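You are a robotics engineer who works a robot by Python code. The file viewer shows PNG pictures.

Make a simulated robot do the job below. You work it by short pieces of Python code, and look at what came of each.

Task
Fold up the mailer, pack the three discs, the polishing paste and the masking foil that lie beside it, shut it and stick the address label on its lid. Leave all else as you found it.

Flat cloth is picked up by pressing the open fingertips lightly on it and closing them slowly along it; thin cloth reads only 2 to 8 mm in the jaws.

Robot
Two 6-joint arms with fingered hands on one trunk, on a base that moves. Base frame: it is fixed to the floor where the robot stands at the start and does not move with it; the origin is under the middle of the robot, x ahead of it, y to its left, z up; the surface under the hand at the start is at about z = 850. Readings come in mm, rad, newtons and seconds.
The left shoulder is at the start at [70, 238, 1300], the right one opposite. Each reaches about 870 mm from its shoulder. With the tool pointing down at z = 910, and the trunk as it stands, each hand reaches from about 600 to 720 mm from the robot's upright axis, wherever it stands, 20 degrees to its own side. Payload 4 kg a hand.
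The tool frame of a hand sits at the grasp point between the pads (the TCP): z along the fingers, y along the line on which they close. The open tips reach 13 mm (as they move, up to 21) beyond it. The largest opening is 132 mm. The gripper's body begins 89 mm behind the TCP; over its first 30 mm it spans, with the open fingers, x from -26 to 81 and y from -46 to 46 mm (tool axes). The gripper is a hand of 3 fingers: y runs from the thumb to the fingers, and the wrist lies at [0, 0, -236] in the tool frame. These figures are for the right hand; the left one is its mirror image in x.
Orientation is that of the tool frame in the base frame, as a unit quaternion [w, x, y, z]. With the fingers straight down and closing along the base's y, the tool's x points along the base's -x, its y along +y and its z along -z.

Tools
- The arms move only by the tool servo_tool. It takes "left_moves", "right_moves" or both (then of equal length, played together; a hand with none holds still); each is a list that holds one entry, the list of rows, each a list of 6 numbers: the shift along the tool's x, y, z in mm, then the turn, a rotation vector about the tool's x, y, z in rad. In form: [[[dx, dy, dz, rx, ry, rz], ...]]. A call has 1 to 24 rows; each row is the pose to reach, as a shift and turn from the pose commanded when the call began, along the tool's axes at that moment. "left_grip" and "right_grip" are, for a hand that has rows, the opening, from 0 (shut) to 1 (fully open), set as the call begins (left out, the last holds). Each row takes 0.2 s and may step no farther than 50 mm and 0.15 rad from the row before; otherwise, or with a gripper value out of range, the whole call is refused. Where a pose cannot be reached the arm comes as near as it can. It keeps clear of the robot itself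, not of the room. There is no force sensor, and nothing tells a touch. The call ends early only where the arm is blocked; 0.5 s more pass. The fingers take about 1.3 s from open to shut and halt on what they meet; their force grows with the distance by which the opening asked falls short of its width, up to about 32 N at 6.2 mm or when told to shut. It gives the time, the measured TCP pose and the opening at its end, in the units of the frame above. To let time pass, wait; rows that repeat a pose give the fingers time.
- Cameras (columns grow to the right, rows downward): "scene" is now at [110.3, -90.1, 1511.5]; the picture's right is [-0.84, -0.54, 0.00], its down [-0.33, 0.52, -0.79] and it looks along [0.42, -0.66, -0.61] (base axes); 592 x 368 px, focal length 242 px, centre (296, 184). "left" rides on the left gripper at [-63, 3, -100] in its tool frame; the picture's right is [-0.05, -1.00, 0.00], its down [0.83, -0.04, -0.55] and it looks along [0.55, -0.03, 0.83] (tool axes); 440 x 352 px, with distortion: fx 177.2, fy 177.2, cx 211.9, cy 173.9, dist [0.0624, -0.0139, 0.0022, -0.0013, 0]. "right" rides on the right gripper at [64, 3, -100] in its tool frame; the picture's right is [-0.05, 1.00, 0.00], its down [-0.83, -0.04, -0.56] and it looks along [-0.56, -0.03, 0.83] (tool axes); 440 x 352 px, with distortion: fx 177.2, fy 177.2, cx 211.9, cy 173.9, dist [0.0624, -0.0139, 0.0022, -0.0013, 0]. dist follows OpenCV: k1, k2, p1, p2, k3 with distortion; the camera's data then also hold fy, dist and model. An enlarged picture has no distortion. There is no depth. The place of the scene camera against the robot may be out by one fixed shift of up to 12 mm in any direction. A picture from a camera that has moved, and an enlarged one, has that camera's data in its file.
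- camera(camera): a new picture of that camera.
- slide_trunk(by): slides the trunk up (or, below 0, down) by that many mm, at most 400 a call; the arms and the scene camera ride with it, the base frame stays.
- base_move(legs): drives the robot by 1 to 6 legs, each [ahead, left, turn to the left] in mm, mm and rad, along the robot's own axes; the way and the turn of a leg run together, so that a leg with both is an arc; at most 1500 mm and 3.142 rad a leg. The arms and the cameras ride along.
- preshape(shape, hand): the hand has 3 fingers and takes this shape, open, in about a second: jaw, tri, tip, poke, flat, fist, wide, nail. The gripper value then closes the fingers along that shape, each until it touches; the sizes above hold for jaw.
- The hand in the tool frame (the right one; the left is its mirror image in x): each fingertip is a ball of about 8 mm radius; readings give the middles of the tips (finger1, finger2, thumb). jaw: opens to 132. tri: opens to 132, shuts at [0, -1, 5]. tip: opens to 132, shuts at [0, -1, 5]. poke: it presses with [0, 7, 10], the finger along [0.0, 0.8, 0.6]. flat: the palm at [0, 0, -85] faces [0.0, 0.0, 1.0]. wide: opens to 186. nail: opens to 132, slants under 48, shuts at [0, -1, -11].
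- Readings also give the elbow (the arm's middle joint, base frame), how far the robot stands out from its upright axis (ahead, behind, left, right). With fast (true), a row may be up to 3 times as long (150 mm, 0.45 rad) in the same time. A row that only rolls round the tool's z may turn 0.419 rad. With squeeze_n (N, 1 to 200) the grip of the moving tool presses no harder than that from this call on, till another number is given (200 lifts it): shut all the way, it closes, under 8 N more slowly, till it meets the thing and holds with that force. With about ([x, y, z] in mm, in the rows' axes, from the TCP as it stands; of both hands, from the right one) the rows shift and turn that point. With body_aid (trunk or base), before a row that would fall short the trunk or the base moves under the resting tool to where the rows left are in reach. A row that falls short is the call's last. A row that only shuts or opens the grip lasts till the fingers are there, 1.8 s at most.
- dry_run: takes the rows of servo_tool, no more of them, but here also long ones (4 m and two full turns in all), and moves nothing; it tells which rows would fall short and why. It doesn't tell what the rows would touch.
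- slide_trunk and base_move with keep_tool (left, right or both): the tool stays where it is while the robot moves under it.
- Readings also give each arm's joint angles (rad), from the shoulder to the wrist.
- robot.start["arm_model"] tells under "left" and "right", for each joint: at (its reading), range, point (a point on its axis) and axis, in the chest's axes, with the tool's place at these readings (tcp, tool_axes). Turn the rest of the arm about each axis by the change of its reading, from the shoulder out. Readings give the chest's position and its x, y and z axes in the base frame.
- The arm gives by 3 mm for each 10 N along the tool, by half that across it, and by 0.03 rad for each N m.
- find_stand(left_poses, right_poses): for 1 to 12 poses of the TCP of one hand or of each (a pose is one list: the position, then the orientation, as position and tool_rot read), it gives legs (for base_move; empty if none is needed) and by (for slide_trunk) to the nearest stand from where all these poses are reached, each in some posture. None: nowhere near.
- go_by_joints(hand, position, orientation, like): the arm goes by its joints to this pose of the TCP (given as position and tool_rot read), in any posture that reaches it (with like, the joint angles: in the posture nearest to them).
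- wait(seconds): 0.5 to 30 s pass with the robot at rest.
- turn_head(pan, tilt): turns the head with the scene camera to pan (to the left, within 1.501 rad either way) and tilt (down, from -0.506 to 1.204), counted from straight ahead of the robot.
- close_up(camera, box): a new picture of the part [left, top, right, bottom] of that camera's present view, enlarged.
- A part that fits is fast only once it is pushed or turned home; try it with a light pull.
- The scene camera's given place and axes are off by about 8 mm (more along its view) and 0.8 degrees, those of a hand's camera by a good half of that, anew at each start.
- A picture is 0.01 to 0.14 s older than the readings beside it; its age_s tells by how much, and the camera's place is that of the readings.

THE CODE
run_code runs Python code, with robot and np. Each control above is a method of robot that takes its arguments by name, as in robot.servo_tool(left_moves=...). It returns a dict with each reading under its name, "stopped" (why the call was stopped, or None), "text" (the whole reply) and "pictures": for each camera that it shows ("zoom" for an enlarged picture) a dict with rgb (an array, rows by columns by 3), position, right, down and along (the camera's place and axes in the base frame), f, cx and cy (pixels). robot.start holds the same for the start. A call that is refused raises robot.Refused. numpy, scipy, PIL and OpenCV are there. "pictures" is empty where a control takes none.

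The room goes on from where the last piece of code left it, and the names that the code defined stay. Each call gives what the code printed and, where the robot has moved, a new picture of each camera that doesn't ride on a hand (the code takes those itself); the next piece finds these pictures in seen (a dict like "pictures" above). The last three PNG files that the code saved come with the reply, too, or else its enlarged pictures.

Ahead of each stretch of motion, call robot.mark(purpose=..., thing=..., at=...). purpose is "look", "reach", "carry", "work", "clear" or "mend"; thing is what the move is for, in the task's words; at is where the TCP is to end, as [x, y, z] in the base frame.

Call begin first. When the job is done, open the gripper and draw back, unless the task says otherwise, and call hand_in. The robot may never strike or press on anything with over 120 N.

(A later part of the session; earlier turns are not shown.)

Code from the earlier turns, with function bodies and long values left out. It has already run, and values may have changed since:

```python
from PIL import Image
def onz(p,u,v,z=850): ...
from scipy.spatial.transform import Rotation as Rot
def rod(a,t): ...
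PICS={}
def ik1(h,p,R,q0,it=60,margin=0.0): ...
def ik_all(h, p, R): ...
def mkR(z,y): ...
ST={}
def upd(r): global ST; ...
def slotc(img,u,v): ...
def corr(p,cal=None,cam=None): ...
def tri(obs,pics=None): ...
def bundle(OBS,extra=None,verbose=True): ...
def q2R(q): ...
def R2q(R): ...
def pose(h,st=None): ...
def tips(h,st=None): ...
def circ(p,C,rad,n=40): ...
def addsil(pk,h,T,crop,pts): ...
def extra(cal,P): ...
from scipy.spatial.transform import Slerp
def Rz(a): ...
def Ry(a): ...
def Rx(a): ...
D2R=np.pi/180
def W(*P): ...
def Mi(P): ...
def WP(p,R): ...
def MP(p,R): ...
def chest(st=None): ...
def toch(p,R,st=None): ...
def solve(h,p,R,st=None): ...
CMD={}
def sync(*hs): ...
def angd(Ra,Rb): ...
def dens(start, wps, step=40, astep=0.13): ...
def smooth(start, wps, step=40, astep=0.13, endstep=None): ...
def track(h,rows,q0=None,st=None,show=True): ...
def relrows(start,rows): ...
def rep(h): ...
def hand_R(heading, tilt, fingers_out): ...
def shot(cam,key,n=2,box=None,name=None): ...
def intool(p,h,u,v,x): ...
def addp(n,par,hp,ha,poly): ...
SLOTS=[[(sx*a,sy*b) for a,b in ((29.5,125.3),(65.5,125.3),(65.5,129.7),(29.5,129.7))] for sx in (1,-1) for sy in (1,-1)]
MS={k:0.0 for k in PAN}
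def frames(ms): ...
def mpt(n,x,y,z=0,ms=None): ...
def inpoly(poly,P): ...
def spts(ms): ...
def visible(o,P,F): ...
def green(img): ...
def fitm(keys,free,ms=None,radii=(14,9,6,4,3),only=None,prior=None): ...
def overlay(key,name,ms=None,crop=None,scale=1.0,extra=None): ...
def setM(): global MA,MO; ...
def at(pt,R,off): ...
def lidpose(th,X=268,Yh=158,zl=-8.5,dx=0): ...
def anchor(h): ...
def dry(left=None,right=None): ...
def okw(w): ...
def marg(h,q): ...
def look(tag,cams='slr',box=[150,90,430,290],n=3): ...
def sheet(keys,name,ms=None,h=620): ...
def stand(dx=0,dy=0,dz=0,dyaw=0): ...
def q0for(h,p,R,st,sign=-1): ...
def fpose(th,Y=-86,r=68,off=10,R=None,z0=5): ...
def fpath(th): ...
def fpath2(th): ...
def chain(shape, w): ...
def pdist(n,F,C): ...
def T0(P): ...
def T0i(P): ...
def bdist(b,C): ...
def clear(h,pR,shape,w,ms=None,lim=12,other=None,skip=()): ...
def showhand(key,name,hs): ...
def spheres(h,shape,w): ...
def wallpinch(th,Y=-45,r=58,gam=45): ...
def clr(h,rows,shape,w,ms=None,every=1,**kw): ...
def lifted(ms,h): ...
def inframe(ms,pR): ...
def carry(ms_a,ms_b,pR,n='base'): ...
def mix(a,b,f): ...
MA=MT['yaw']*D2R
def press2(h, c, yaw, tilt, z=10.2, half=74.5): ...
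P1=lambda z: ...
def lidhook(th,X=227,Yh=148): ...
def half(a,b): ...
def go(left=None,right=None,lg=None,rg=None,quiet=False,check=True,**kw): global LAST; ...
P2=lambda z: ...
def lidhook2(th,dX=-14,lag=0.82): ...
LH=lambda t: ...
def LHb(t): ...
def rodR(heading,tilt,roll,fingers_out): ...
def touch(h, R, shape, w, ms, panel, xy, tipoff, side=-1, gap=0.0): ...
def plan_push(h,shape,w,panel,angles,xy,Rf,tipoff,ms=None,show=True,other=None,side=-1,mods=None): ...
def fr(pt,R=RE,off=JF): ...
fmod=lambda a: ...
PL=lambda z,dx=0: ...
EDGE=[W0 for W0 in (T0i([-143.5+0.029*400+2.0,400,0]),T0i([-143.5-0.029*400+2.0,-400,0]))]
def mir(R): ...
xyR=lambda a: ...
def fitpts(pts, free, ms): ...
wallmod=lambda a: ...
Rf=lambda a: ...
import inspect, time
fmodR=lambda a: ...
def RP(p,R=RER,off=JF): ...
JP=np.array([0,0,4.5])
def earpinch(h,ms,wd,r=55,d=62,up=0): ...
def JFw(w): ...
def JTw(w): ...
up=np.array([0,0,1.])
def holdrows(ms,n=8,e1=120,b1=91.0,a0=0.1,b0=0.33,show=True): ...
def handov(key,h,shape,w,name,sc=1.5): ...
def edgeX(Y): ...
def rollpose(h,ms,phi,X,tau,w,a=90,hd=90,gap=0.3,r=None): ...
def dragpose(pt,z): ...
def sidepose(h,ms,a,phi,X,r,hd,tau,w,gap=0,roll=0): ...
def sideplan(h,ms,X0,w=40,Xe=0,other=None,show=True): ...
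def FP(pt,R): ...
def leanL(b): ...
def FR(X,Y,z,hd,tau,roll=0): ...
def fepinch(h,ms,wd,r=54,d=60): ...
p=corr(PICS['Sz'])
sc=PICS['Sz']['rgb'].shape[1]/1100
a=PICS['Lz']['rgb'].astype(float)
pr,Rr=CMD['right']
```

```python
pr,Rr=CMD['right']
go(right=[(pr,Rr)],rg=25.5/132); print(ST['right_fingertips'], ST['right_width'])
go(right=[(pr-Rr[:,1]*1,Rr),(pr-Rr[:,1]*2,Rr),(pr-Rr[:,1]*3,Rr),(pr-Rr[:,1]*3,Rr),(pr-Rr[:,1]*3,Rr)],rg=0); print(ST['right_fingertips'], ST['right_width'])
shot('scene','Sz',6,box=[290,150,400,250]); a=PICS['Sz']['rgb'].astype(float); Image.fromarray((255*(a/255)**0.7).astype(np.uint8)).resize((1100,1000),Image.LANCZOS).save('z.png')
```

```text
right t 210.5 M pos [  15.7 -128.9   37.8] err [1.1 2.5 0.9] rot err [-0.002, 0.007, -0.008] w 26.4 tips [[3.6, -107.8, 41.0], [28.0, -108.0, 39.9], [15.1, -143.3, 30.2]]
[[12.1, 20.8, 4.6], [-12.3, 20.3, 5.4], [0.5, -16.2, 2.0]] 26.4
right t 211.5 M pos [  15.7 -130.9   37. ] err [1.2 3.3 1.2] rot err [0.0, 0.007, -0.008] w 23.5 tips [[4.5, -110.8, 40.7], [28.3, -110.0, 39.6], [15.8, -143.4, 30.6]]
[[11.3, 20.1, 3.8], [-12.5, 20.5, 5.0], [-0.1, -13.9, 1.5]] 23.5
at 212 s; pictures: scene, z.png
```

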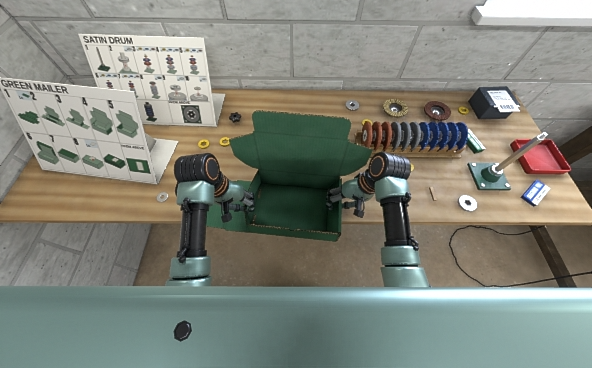

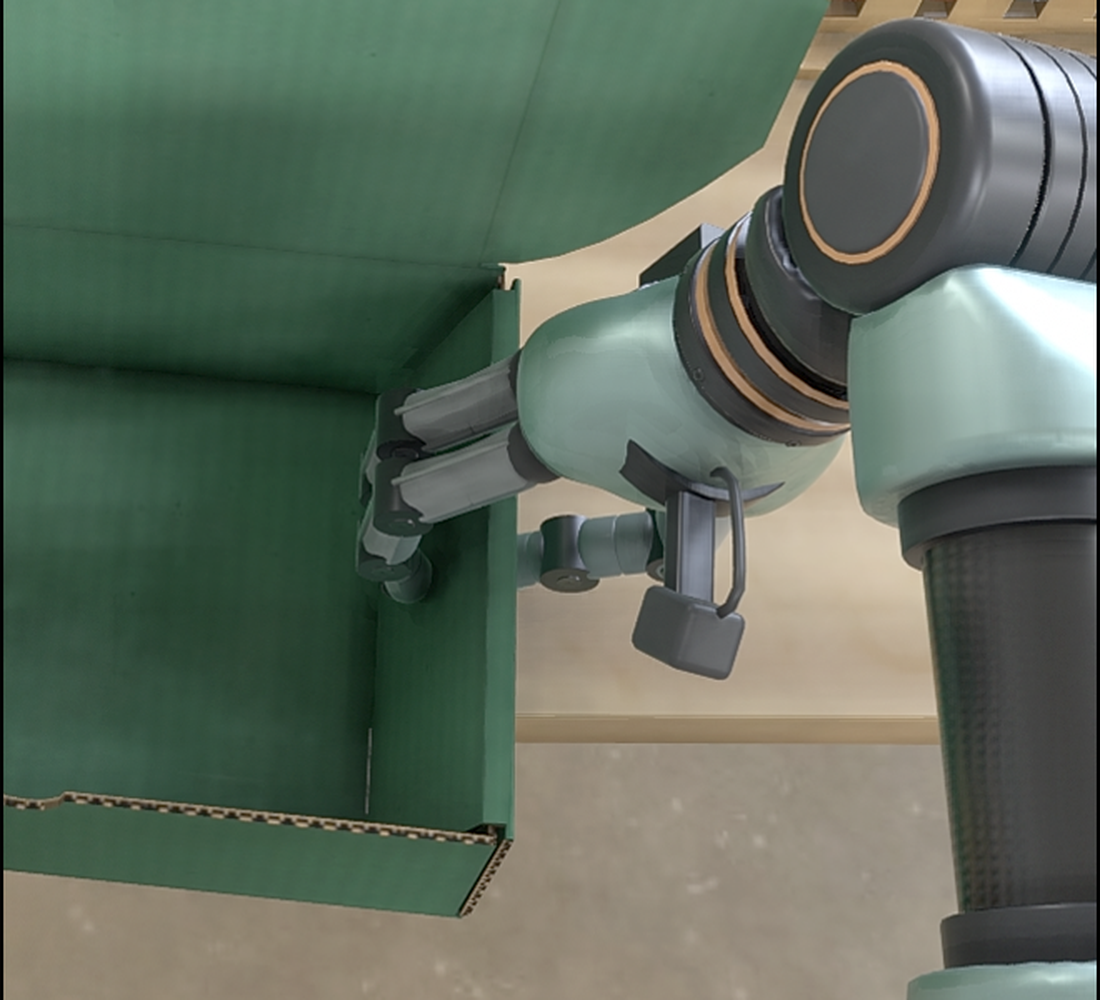

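```python
ks=look('e6',box=[150,50,430,270])
mm=dict(MS); mm.update(riR=80,inR=82,ouR=89,y=122.5)
m=fitm(ks,['x','y','yaw','front','back','lid','reL','feL'],ms=mm,radii=(9,6,4,3),only=['base','front','back','lid','tuck','duL','duR','ouL','inL','riL','feL','reL'])
MS.update(m); setM(); ex=Rz(MA)@[1,0,0]; ey=Rz(MA)@[0,1,0]
def moved(ms,piv,dyaw,d):
    c=W(piv[0],piv[1],0)[:2]; o=np.array([ms['x'],ms['y']]); o=c+(Rz(dyaw*D2R)[:2,:2]@(o-c))+(Rz(MA)@np.r_[d,0])[:2]
    return dict(ms,x=o[0],y=o[1],yaw=ms['yaw']+dyaw)
M2=moved(MS,(0,-20),5.6,(2,-36))
def inM(ms,P): return (np.array(P,float)-[ms['x'],ms['y'],850])@Rz(ms['yaw']*D2R)
def toW(ms,P): return np.array(P,float)@Rz(ms['yaw']*D2R).T+[ms['x'],ms['y'],850]
def edgeXm(ms,Y):
    a,b=inM(ms,EDGE[0]),inM(ms,EDGE[1]); return a[0]+(b[0]-a[0])*(Y-a[1])/(b[1]-a[1])
print([(Y,round(edgeXm(M2,Y),1)) for Y in (-133,0,133,296)],inM(M2,chest()[0]).round())
for tau in (4,7,10):
    R=Rz(M2['yaw']*D2R)@hand_R(90,tau,False); p=toW(M2,(15,-142.5,12))-R@JTw(26)
    print(tau,[(x[0],x[1].round(2)) for x in solve('right',p,R) if x[1][5]<0][:1])
print(Mi(tips('right')).round(1))
```

```text
fit {'x': 310.9, 'y': 122.2, 'yaw': 6.2, 'front': 90.6, 'back': 85.6, 'lid': 4.0, 'reL': 77.3, 'feL': 76.5} med 0.71
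[(-133, np.float64(-33.0)), (0, np.float64(-33.3)), (133, np.float64(-33.6)), (296, np.float64(-34.0))] [-425.   35.  551.]
4 [(np.float64(-0.05), array([ 0.08, -0.19,  0.  ,  1.62, -0.11, -1.71, -1.57]))]
7 [(np.float64(-0.01), array([ 0.08, -0.15,  0.  ,  1.63, -0.02, -1.71, -1.56]))]
10 [(np.float64(0.03), array([ 0.08, -0.11,  0.  ,  1.63,  0.07, -1.71, -1.55]))]
[[   5.7 -107.4   40.7]
 [  29.5 -106.6   39.6]
 [  16.9 -140.    30.6]]
at 212 s; pictures: 1951_zoom.png, 1952_zoom.png, 1953_zoom.png
```

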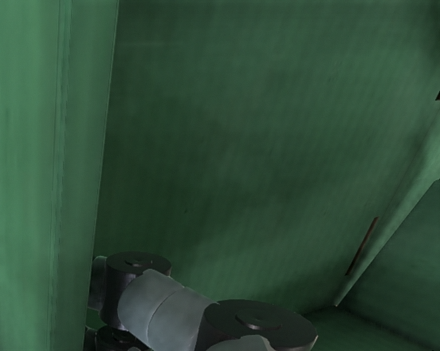

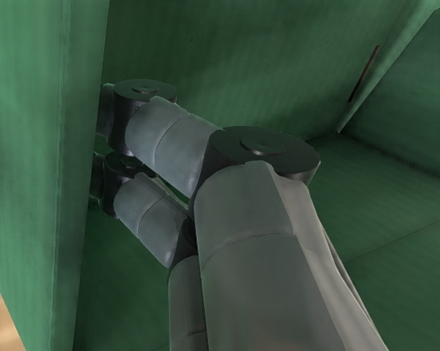

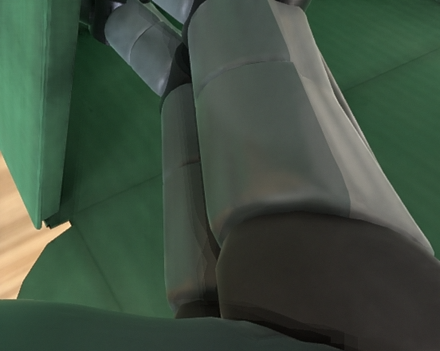

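```python
M2=moved(MS,(0,-20),5.6,(8,-44))
pl,Rl=CMD['left']; pr,Rr=CMD['right']
rowsL=[(pl,Rl),(pl-Rl[:,2]*4,Rl),(pl-Rl[:,2]*22,Rl),(pl-Rl[:,2]*44,Rl),(pl-Rl[:,2]*50+ey*14,Rl)]
start=(pr+up*0.8+ey*2.0,Rr)
rowsR=[CMD['right']]*2+[start]+[carry(MS,mix(MS,M2,f),start) for f in (0.08,0.25,0.45,0.65,0.83,0.95,1)]
track('right',rowsR)
robot.mark(purpose='carry',thing='mailer',at=rowsR[-1][0].round().tolist())
go(left=rowsL,right=rowsR,lg=40/132)
ks=look('e7',box=[150,50,430,270])
m=fitm(ks,['x','y','yaw','front','back','lid','reL','feL'],ms=M2,radii=(14,9,6,4,3),only=['base','front','back','lid','tuck','duL','duR','ouL','inL','riL','feL','reL'])
sheet(ks,'e7.png',ms=m,h=660); print(M2['x'],M2['y'],M2['yaw'])
```

```text
right rows 10 err 0.0 min margin 0.07 at 2 [ 0.03 -0.07  0.    1.71  0.3  -1.7  -1.43] max step 0.03 end [ 0.1   0.07  0.    1.63  0.44 -1.72 -1.51]
left t 215.0 M pos [-37.2 179.1 108.2] err [-0.2  0.8 -0.4] rot err [-0.001, -0.003, 0.001] w 40.6 tips [[-41.6, 149.9, 110.0], [-18.5, 154.8, 111.3], [-43.9, 206.1, 96.8]]
right t 215.0 M pos [  35.3 -169.3   37.5] err [1.  1.5 0.9] rot err [-0.004, 0.008, -0.005] w 23.3 tips [[21.0, -149.7, 39.7], [45.7, -147.2, 40.0], [36.4, -180.6, 32.8]]
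fit {'x': 320.5, 'y': 80.4, 'yaw': 11.9, 'front': 90.4, 'back': 85.2, 'lid': 4.4, 'reL': 74.2, 'feL': 71.4} med 0.51
321.7511294330556 79.06177315303502 11.834467267908902
at 215 s; pictures: scene
```

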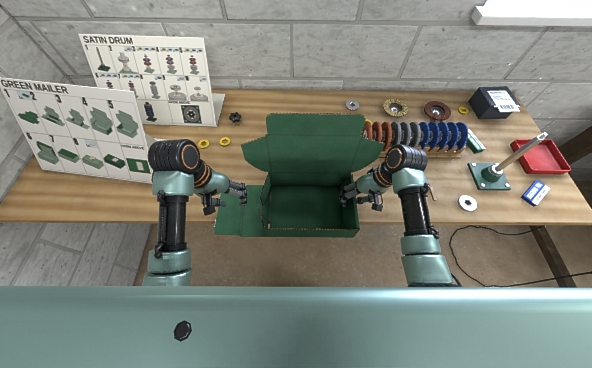

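View /workdir/runs/start0/e7.png

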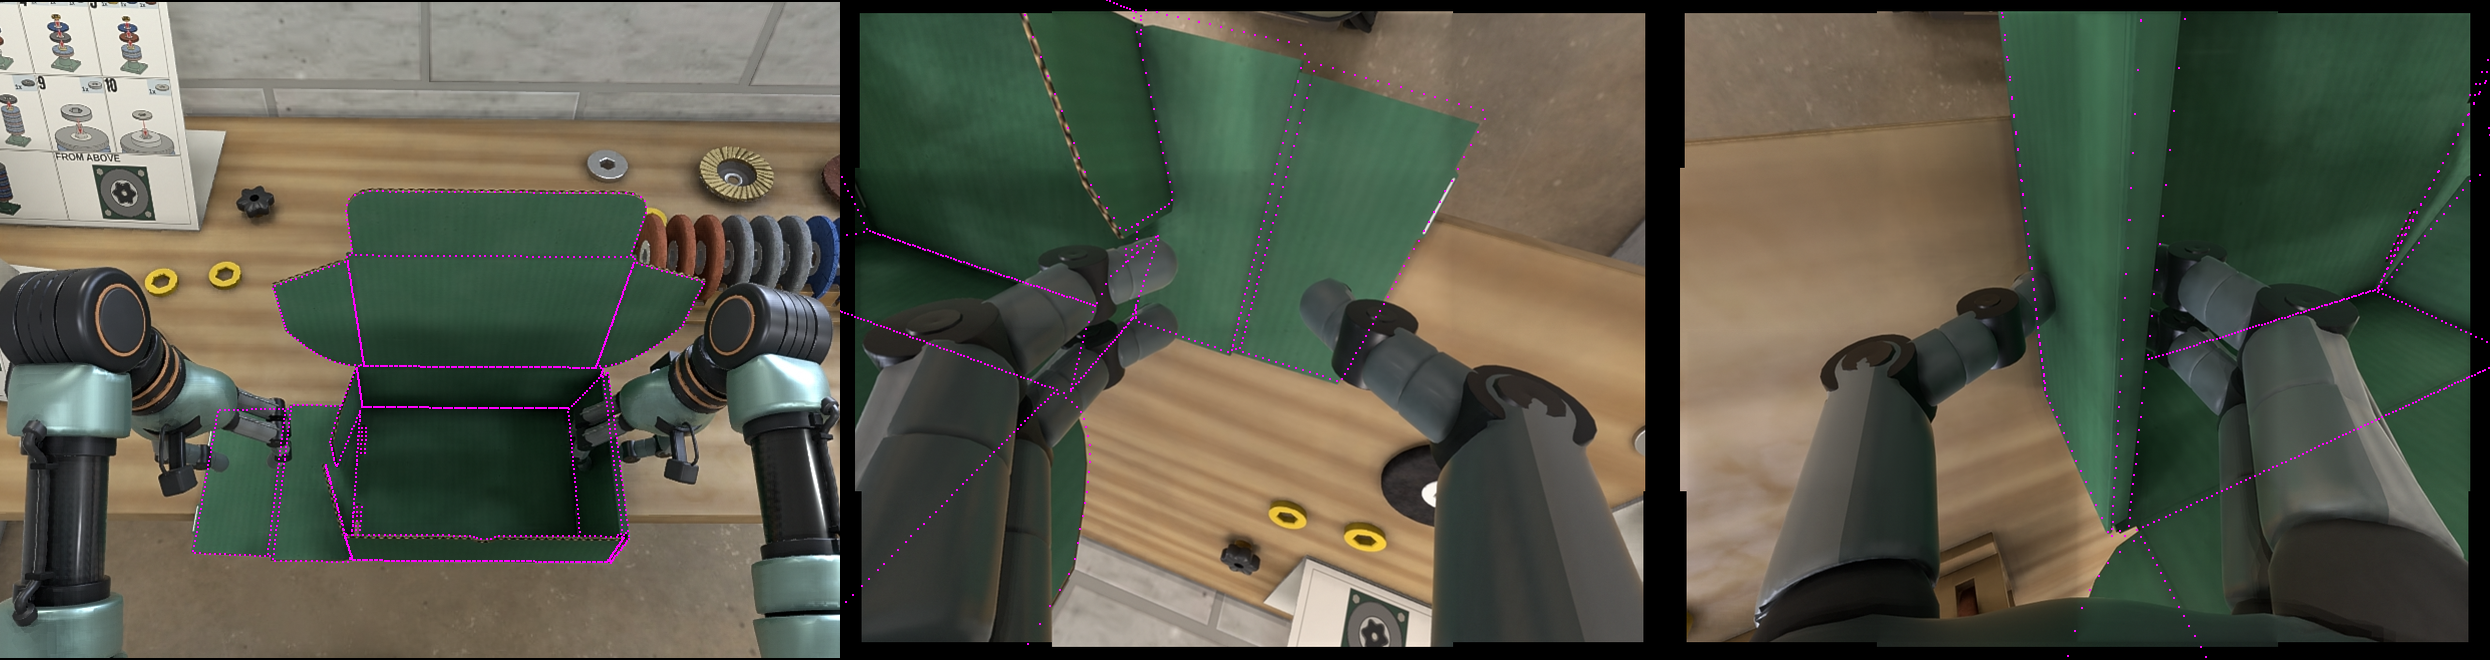

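```python
MS.update(m); setM(); ex=Rz(MA)@[1,0,0]; ey=Rz(MA)@[0,1,0]
t0_=Mi(tips('right')); print(t0_.round(1)); yT=t0_[2,1]
off=(pose('right')[0]-CMD['right'][0]); print((off@Rz(MA)).round(1))
def thumbpose(X,Y,z,tau,w):
    R=Rz(MA)@hand_R(90,tau,False); return (W(X,Y,z)-R@JTw(w)-off,R)
rows=[thumbpose(15,yT-0.5,31,20,27),thumbpose(15,yT-0.5,30,17,34),thumbpose(15,yT-0.5,26,13,34),thumbpose(15,yT-0.5,20,9,34),thumbpose(15,yT-0.5,15,7.5,34),thumbpose(15,yT-0.5,11.5,7.5,34)]
Q,e=track('right',rows)
robot.mark(purpose='work',thing='mailer: right inner wall',at=rows[-1][0].round().tolist())
go(right=rows,rg=34/132); print(ST['right_fingertips'])
shot('scene','Sz',6,box=[310,150,420,250]); a=PICS['Sz']['rgb'].astype(float); Image.fromarray((255*(a/255)**0.7).astype(np.uint8)).resize((1100,1000),Image.LANCZOS).save('z.png')
```

```text
[[   5.4 -108.1   39.7]
 [  30.2 -108.1   40. ]
 [  17.7 -140.3   32.8]]
[1.2 1.4 0.9]
right rows 6 err 0.0 min margin 0.01 at 4 [ 0.09 -0.13  0.    1.63 -0.   -1.72 -1.56] max step 0.12 end [ 0.09 -0.13  0.    1.62  0.   -1.71 -1.56]
right t 216.7 M pos [  15.7 -115.4   19.4] err [1.9 2.1 1.2] rot err [0.0, 0.003, -0.008] w 34.0 tips [[4.0, -89.8, 18.2], [28.4, -88.7, 17.2], [15.8, -134.4, 16.3]]
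[[11.9, 25.1, 4.6], [-12.5, 26.3, 5.6], [-0.3, -19.3, 0.6]]
at 217 s; pictures: scene, z.png
```

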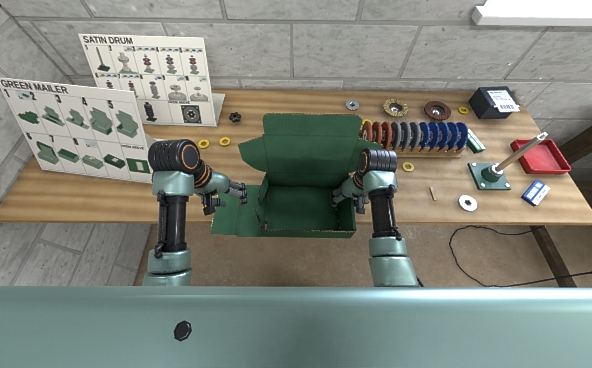

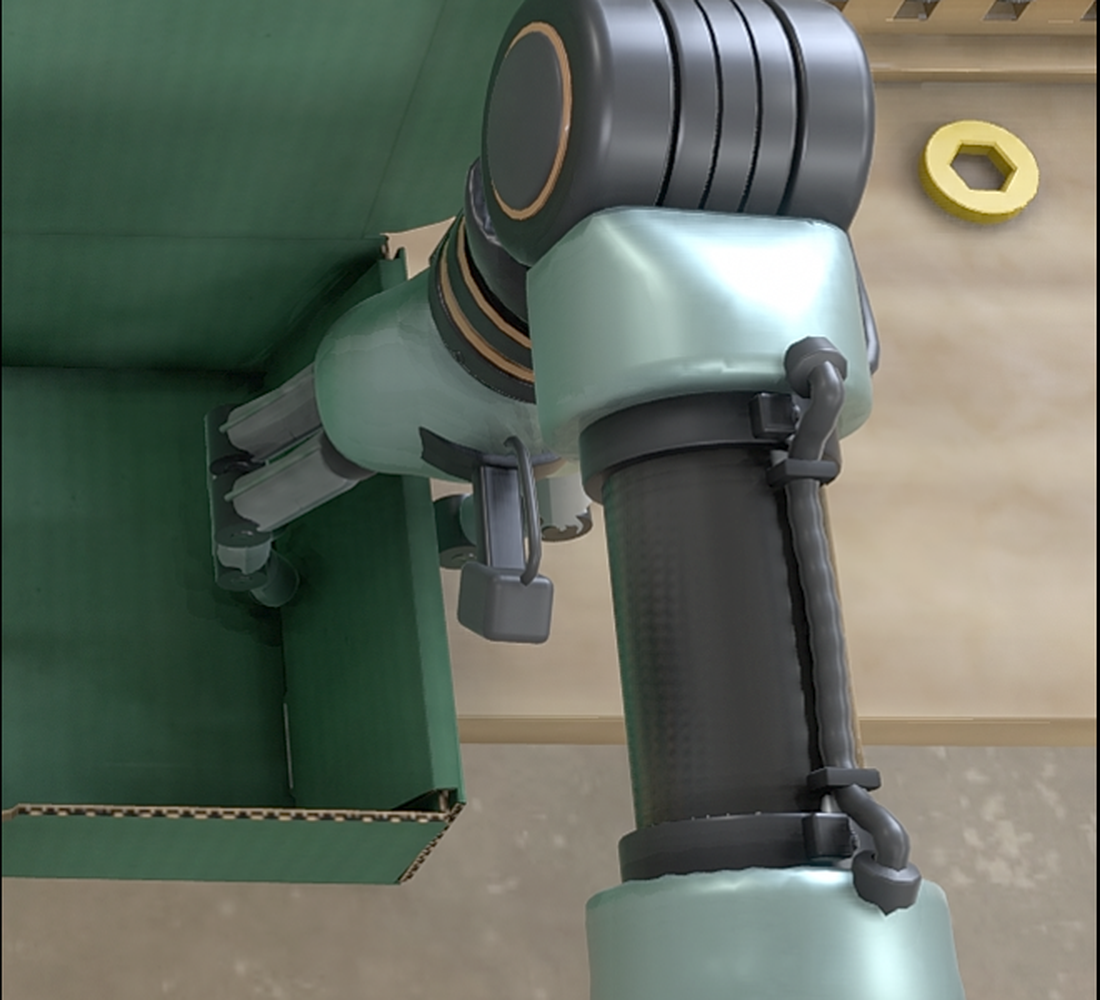

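```python
pr,Rr=CMD['right']
rows=[(pr-ey*s,Rr) for s in (1,3,5,6,6,6,6)]
go(right=rows,rg=0); print(ST['right_fingertips'])
shot('scene','Sz',6,box=[310,150,420,250]); a=PICS['Sz']['rgb'].astype(float); Image.fromarray((255*(a/255)**0.7).astype(np.uint8)).resize((1100,1000),Image.LANCZOS).save('z.png')
```

```text
right t 218.3 M pos [  15.  -122.1   17.6] err [ 1.2  1.4 -0.6] rot err [0.0, 0.003, -0.008] w 15.2 tips [[3.0, -108.1, 14.8], [27.6, -108.9, 15.9], [14.6, -128.6, 16.7]]
[[12.1, 13.4, 4.6], [-12.5, 13.0, 3.4], [0.3, -6.6, 0.0]]
at 218 s; pictures: scene, z.png
```

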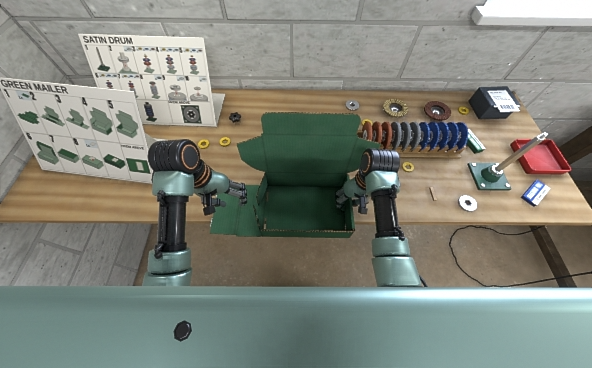

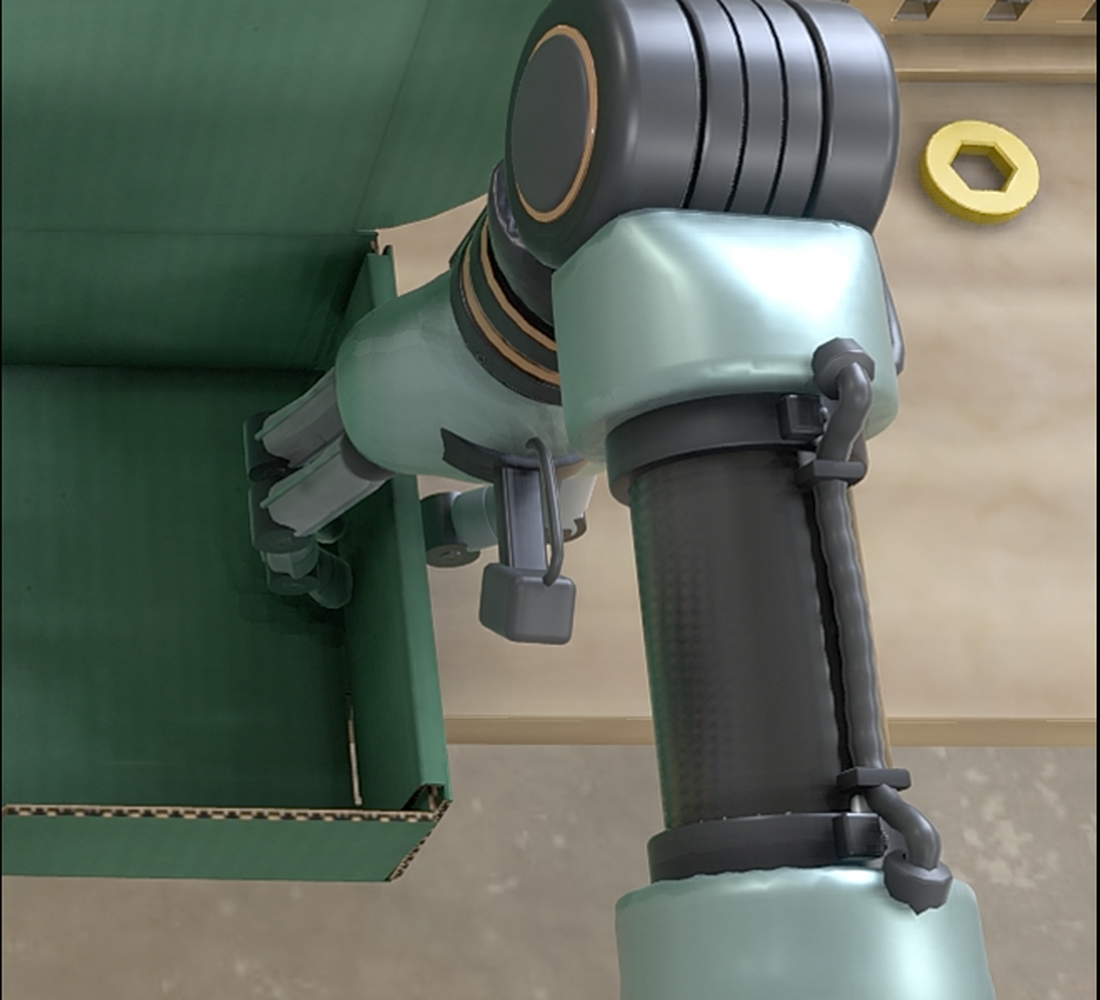

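```python
ks=look('f0',box=[170,70,450,270])
mm=dict(MS); mm.update(riR=90,inR=90,ouR=90,y=MS['y']+10,x=MS['x']-2,feR=90,reR=90)
m=fitm(ks[:2],['x','y','yaw','front','back','lid','reL','feL','duL','ouL'],ms=mm,radii=(14,9,6,4,3))
sheet(ks,'f0.png',ms=m,h=660)
MS.update(m); setM(); ex=Rz(MA)@[1,0,0]; ey=Rz(MA)@[0,1,0]
print([(Y,round(edgeXm(MS,Y),1)) for Y in (-133,0,133,296)],Mi(chest()[0]).round()); rep('left'); rep('right')
Rp,tp=frames(MS)['duL']; m_=dict(MS,ouL=68); print('inner corner vs dust flap',((mpt('inL',84,296,ms=m_)-tp)@Rp).round(1))
```

```text
fit {'x': 317.2, 'y': 92.0, 'yaw': 11.5, 'front': 87.6, 'back': 84.6, 'lid': 4.6, 'reL': 74.1, 'feL': 71.1, 'duL': 7.0, 'ouL': 3.3} med 0.54
[(-133, np.float64(-35.6)), (0, np.float64(-36.7)), (133, np.float64(-37.9)), (296, np.float64(-39.3))] [-428.   27.  551.]
left t 218.3 M pos [-20.6 212.4 108.1] err [ 0.1  0.7 -0.5] rot err [-0.001, -0.003, 0.001] w 40.6 tips [[-27.7, 183.8, 109.9], [-4.2, 186.6, 111.2], [-24.9, 239.9, 96.7]]
right t 218.3 M pos [  16.8 -134.    17.6] err [ 1.2  1.4 -0.6] rot err [0.0, 0.003, -0.008] w 15.2 tips [[4.7, -120.1, 14.8], [29.3, -120.7, 15.9], [16.5, -140.6, 16.7]]
inner corner vs dust flap [240.8 195.6   5.7]
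at 218 s; pictures: none, as the robot has not moved
```

View /workdir/runs/start0/f0.png

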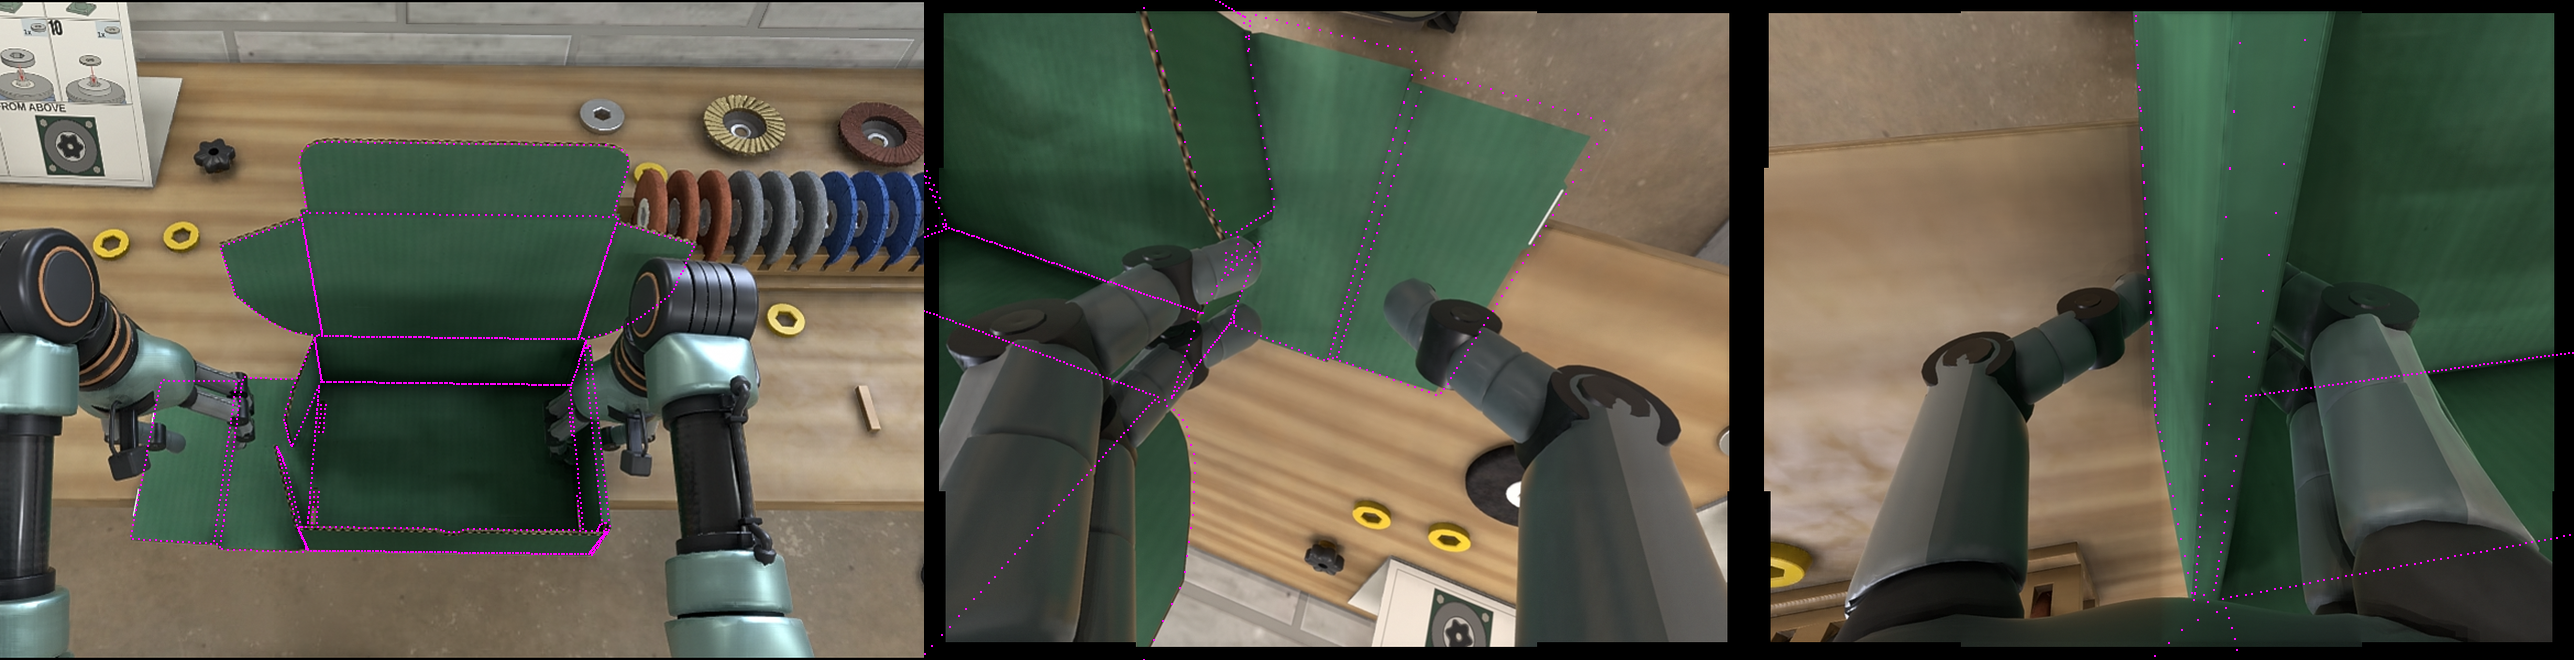

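```python
m=fitm(ks[:2],['x','y','yaw'],ms=dict(MS,x=MS['x']+3,ouL=1),radii=(9,6,4,3),only=['base','ouL','inL','riL'])
m=fitm(ks[:2],['front','back','lid','reL','feL','duL'],ms=m,radii=(9,6,4,3))
MS.update(m); setM(); ex=Rz(MA)@[1,0,0]; ey=Rz(MA)@[0,1,0]
# right: out of the wall and onto the floor
pr,Rr=CMD['right']; offR=pose('right')[0]-pr
WR=76; PRESS=WP(*press2('right',(22,-48),0,32,z=10.3,half=WR/2+8.5))
Rm=Slerp([0,1],Rot.from_matrix([Rr,PRESS[1]]))
preP=(PRESS[0]+up*7,PRESS[1])
pathR=[(pr,Rr)]+smooth((pr,Rr),[(pr+up*45-ey*4,Rr),(W(18,-128,100),Rm(0.2).as_matrix()),(W(20,-95,102),Rm(0.75).as_matrix()),(W(22,-62,55),PRESS[1]),preP],step=24,astep=0.14)
for i,pp in enumerate(pathR): print(i,Mi(pp[0]).round(),clear('right',pp,'jaw',WR,MS,lim=12)[:3])
Q,e=track('right',pathR+[PRESS])
# left: in front of both ears
RS=Rz(MA)@mkR([0,-np.sin(66*D2R),-np.cos(66*D2R)],[1,0,0])
def SP_(Y,z=48,X=0): return (W(X,Y,z)-RS@JP,RS)
pl,Rl=CMD['left']; Rm=Slerp([0,1],Rot.from_matrix([Rl,RS]))
pathL=smooth(CMD['left'],[(W(-10,215,85),Rm(0.6).as_matrix()),SP_(178)],step=20,astep=0.13)
print(len(pathL)); clr('left',pathL,'jaw',41,lim=14)
Q,e=track('left',pathL+[SP_(y) for y in (150,120,90,72)])
for Y,w in [(150,41),(130,41),(110,41),(95,41),(85,70),(78,100),(72,118)]:
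    out=[]
    for n_ in ('feL','reL'):
        for e_ in np.arange(70,181,1.):
            mm=dict(MS); mm[n_]=e_; nm,C,r_=spheres('left','jaw',w); pp=SP_(Y); C=pp[0]+C@pp[1].T; F=frames(mm)
            d=pdist(n_,F,C)-r_; loc=(C-F[n_][1])@F[n_][0]
            if d.min()>0 and loc[d.argmin(),2]<0: out.append((n_,e_,nm[d.argmin()],round(loc[d.argmin(),1]-131))); break
    print(Y,w,out,clear('left',SP_(Y),'jaw',w,MS,lim=12,skip=('feL','reL'))[:3])
```

```text
fit {'x': 317.5, 'y': 91.5, 'yaw': 11.1} med 0.63
fit {'front': 87.5, 'back': 84.6, 'lid': 4.6, 'reL': 73.1, 'feL': 70.2, 'duL': 8.4} med 0.52
0 [  16. -135.   18.] [(-0.5, 'thtip', 'table'), (9.5, 'f1tip', 'base')]
1 [  16. -138.   42.] []
2 [  16. -139.   65.] []
3 [  17. -135.   86.] []
4 [  18. -129.   99.] []
5 [  18. -124.  101.] []
6 [  19. -120.  101.] []
7 [  19. -115.  101.] [(6.9, 'thtip', 'ouR'), (7.2, 'thtip', 'riR')]
8 [  19. -111.  102.] [(-0.6, 'thtip', 'ouR'), (-0.6, 'thtip', 'riR'), (5.1, 'thtip', 'inR')]
9 [  19. -105.  102.] [(-2.5, 'thtip', 'riR'), (-1.6, 'thtip', 'inR'), (-0.8, 'thtip', 'ouR')]
10 [ 20. -99. 102.] [(3.0, 'thtip', 'inR'), (3.1, 'thtip', 'riR'), (8.8, 'thtip', 'ouR')]
11 [ 20. -92. 100.] []
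12 [ 21. -80.  86.] []
13 [ 22. -68.  66.] []
14 [ 22. -56.  45.] []
15 [ 21. -45.  24.] [(6.8, 'thtip', 'base'), (8.9, 'thtip', 'table')]
right rows 17 err 0.0 min margin 0.02 at 5 [ 0.17 -0.08  0.    1.77  0.19 -1.98 -1.07] max step 0.16 end [ 0.06 -0.1   0.    1.55  0.46 -1.53 -0.  ]
13
  12 [(11.2, 'f1tip', 'reL'), (13.0, 'thtip', 'feL')]
left rows 17 err 0.0 min margin 0.05 at 0 [ 0.04  0.06  0.    1.95  0.4  -1.95 -1.18] max step 0.14 end [ 0.1   0.05  0.    1.28  1.2  -1.52 -0.19]
150 41 [('feL', np.float64(82.0), 'thtip', 65), ('reL', np.float64(87.0), 'f1tip', 67)] []
130 41 [('feL', np.float64(100.0), 'thtip', 62), ('reL', np.float64(104.0), 'f1tip', 66)] []
110 41 [('feL', np.float64(118.0), 'thtip', 65), ('reL', np.float64(120.0), 'f1tip', 70)] []
95 41 [('feL', np.float64(128.0), 'thtip', 72), ('reL', np.float64(130.0), 'f1tip', 77)] []
85 70 [('feL', np.float64(143.0), 'thtip', 66), ('reL', np.float64(143.0), 'f1tip', 72)] []
78 100 [('feL', np.float64(157.0), 'thtip', 62), ('reL', np.float64(156.0), 'f1tip', 68)] []
72 118 [('feL', np.float64(167.0), 'thtip', 63), ('reL', np.float64(165.0), 'f1tip', 69)] []
at 218 s; pictures: none, as the robot has not moved
```

```python
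Rm=Slerp([0,1],Rot.from_matrix([Rr,PRESS[1]]))
pathR=[(pr,Rr)]+smooth((pr,Rr),[(pr+up*45-ey*4,Rr),(W(10,-134,98),Rm(0.25).as_matrix()),(W(8,-108,118),Rm(0.7).as_matrix()),(W(18,-72,84),PRESS[1]),preP],step=26,astep=0.14)
for i,pp in enumerate(pathR): print(i,Mi(pp[0]).round(),clear('right',pp,'jaw',WR,MS,lim=12)[:3])
Q,e=track('right',pathR+[PRESS]); print(Q[:,5].round(2))
Rm=Slerp([0,1],Rot.from_matrix([Rl,RS]))
pathL=smooth(CMD['left'],[(W(-10,215,85),Rm(0.6).as_matrix()),SP_(180,44)],step=20,astep=0.105); print(len(pathL),len(pathR))
```

```text
0 [  16. -135.   18.] [(-0.5, 'thtip', 'table'), (9.5, 'f1tip', 'base')]
1 [  17. -138.   44.] []
2 [  16. -139.   67.] []
3 [  14. -138.   82.] []
4 [  11. -135.   93.] []
5 [  10. -133.  100.] []
6 [   8. -130.  106.] []
7 [   7. -126.  111.] []
8 [   7. -120.  115.] []
9 [   7. -114.  117.] []
10 [   8. -108.  118.] []
11 [ 10. -99. 114.] []
12 [ 14. -88. 103.] []
13 [ 17. -77.  90.] []
14 [ 19. -65.  72.] []
15 [ 21. -54.  48.] []
16 [ 21. -45.  24.] [(6.8, 'thtip', 'base'), (8.9, 'thtip', 'table')]
right rows 18 err 0.0 min margin 0.01 at 6 [ 0.15 -0.02  0.    1.81  0.3  -2.   -0.89] max step 0.16 end [ 0.06 -0.1   0.    1.55  0.46 -1.53 -0.  ]
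[-1.71 -1.79 -1.87 -1.93 -1.97 -1.99 -2.   -2.   -1.99 -1.97 -1.94 -1.89 -1.82 -1.75 -1.68 -1.62 -1.55 -1.53]
16 17
at 218 s; pictures: none, as the robot has not moved
```

```python
lean=rod(ey,-6*D2R)
pathR=[(pr,Rr)]+smooth((pr,Rr),[(pr+up*45-ey*4,Rr),(W(10,-134,98),lean@Slerp([0,1],Rot.from_matrix([Rr,PRESS[1]]))(0.25).as_matrix()),(W(8,-108,118),lean@Slerp([0,1],Rot.from_matrix([Rr,PRESS[1]]))(0.7).as_matrix()),(W(18,-72,84),PRESS[1]),preP],step=26,astep=0.14)
clr('right',pathR[1:],'jaw',WR,lim=10); Q,e=track('right',pathR)
robot.mark(purpose='reach',thing='mailer: floor and left ears',at=PRESS[0].round().tolist())
go(left=pathL,right=pathR,rg=WR/132)
print(ST['right_fingertips'],ST['left_fingertips'])
ks=look('f1',box=[170,70,450,270])
m=fitm(ks,['x','y','yaw','front','back','lid','reL','feL','duL','ouL','ouR','inR'],radii=(9,6,4,3))
sheet(ks,'f1.png',ms=m,h=660)
```

```text
8 [(9.4, 'thtip', 'riR'), (9.9, 'thtip', 'ouR')]
  15 [(6.8, 'thtip', 'base'), (8.9, 'thtip', 'table')]
right rows 17 err 0.0 min margin 0.02 at 0 [ 0.09 -0.12  0.    1.62  0.02 -1.71 -1.56] max step 0.16 end [ 0.06 -0.1   0.    1.57  0.46 -1.55  0.01]
left t 222.9 M pos [ -0.7 184.3  46.4] err [-0.7  0.2  0.6] rot err [-0.001, 0.001, -0.001] w 40.6 tips [[26.1, 175.1, 54.8], [27.1, 185.2, 33.4], [-30.5, 180.6, 44.9]]
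right t 222.9 M pos [ 21.6 -44.9  23.3] err [ 0.1  0.3 -1.1] rot err [-0.001, 0.007, -0.003] w 75.6 tips [[66.2, -32.5, 28.2], [66.8, -51.9, 15.5], [-25.5, -42.6, 16.4]]
[[11.5, 44.8, 5.1], [-11.6, 44.6, 5.6], [-0.2, -47.4, 4.2]] [[-11.4, 26.8, 4.9], [12.2, 27.9, 4.4], [-0.1, -29.8, 4.0]]
fit {'x': 319.3, 'y': 88.5, 'yaw': 11.5, 'front': 88.1, 'back': 84.3, 'lid': 4.7, 'reL': 74.8, 'feL': 70.8, 'duL': 7.2, 'ouL': 1.8, 'ouR': 88.6, 'inR': 87.1} med 0.48
at 223 s; pictures: scene
```

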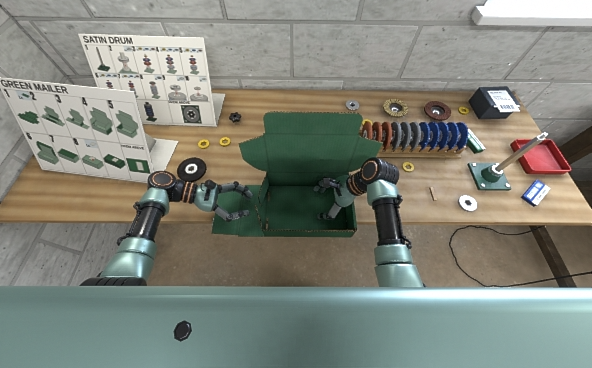

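View /workdir/runs/start0/f1.png

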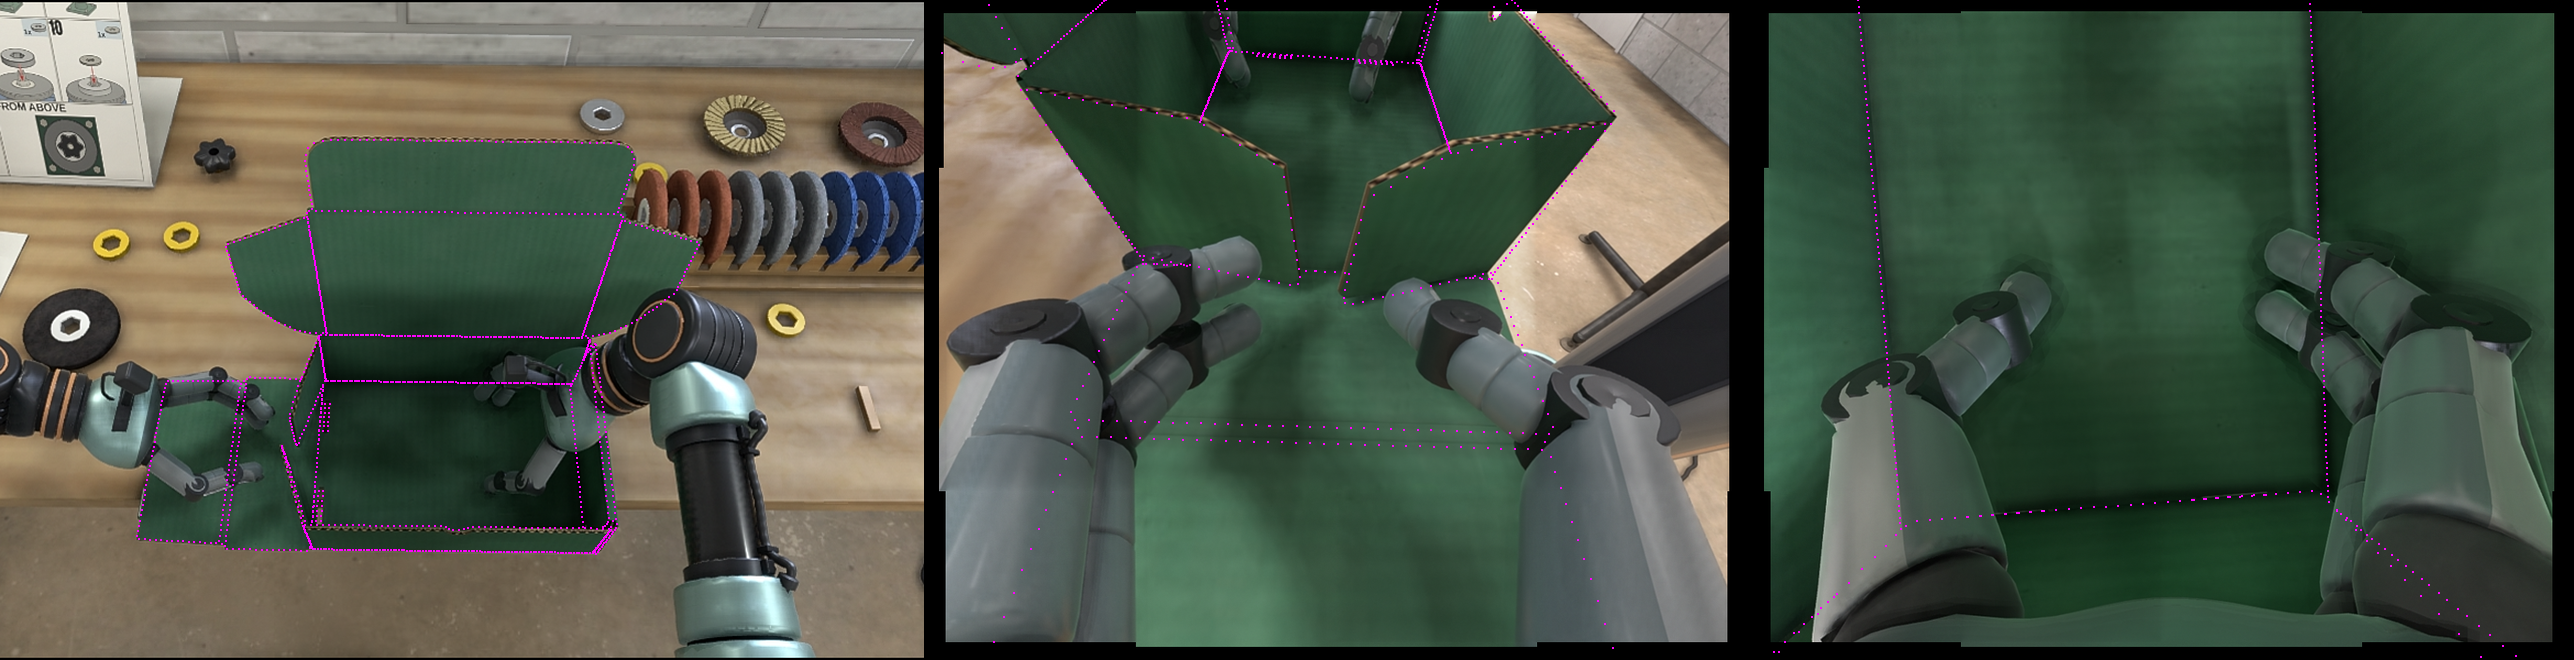

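```python
MS.update(m); MS.update(ouR=90,inR=90); setM(); ex=Rz(MA)@[1,0,0]; ey=Rz(MA)@[0,1,0]
RS=Rz(MA)@mkR([0,-np.sin(66*D2R),-np.cos(66*D2R)],[1,0,0])
pr,Rr=CMD['right']
robot.mark(purpose='work',thing='mailer: left ears',at=SP_(76,44)[0].round().tolist())
go(left=[CMD['left'],SP_(178,44,1.5),SP_(168,44,1.5),SP_(150,44,1.5),SP_(130,44,1.5),SP_(114,44,1.5)],right=[(pr-up*5,Rr),(pr-up*10.5,Rr)])
go(left=[SP_(105,44,1.5),SP_(96,44,1.5),SP_(88,44,1.5),SP_(81,44,1.5),SP_(76,44,1.5)],lg=117/132)
print(ST['left_fingertips'])
ks=look('f2',box=[170,70,450,270])
m=fitm(ks,['x','y','yaw','front','back','lid','reL','feL'],ms=dict(MS,reL=164,feL=164),radii=(12,9,6,4,3))
sheet(ks,'f2.png',ms=m,h=660)
```

```text
left t 224.6 M pos [  2.7 118.1  46.9] err [ 1.2 -0.   1.1] rot err [-0.003, 0.001, 0.004] w 41.0 tips [[30.5, 109.3, 56.7], [30.6, 119.1, 33.9], [-27.1, 114.3, 45.4]]
right t 224.6 M pos [ 20.1 -40.3  21.4] err [0.1 1.9 7.5] rot err [0.003, 0.009, -0.004] w 75.4 tips [[64.8, -28.3, 26.2], [64.8, -48.5, 14.1], [-27.8, -37.0, 14.6]]
left t 226.8 M pos [ 3.7 79.6 45. ] err [ 2.2 -0.5 -0.8] rot err [-0.003, 0.001, 0.004] w 105.0 tips [[61.4, 68.6, 53.0], [63.5, 79.0, 30.8], [-53.8, 74.1, 42.7]]
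[[-11.9, 57.6, 7.0], [12.6, 59.8, 6.5], [0.0, -57.6, 5.8]]
fit {'x': 320.2, 'y': 86.4, 'yaw': 12.0, 'front': 86.2, 'back': 84.6, 'lid': 3.8, 'reL': 160.9, 'feL': 160.1} med 0.59
at 227 s; pictures: scene
```

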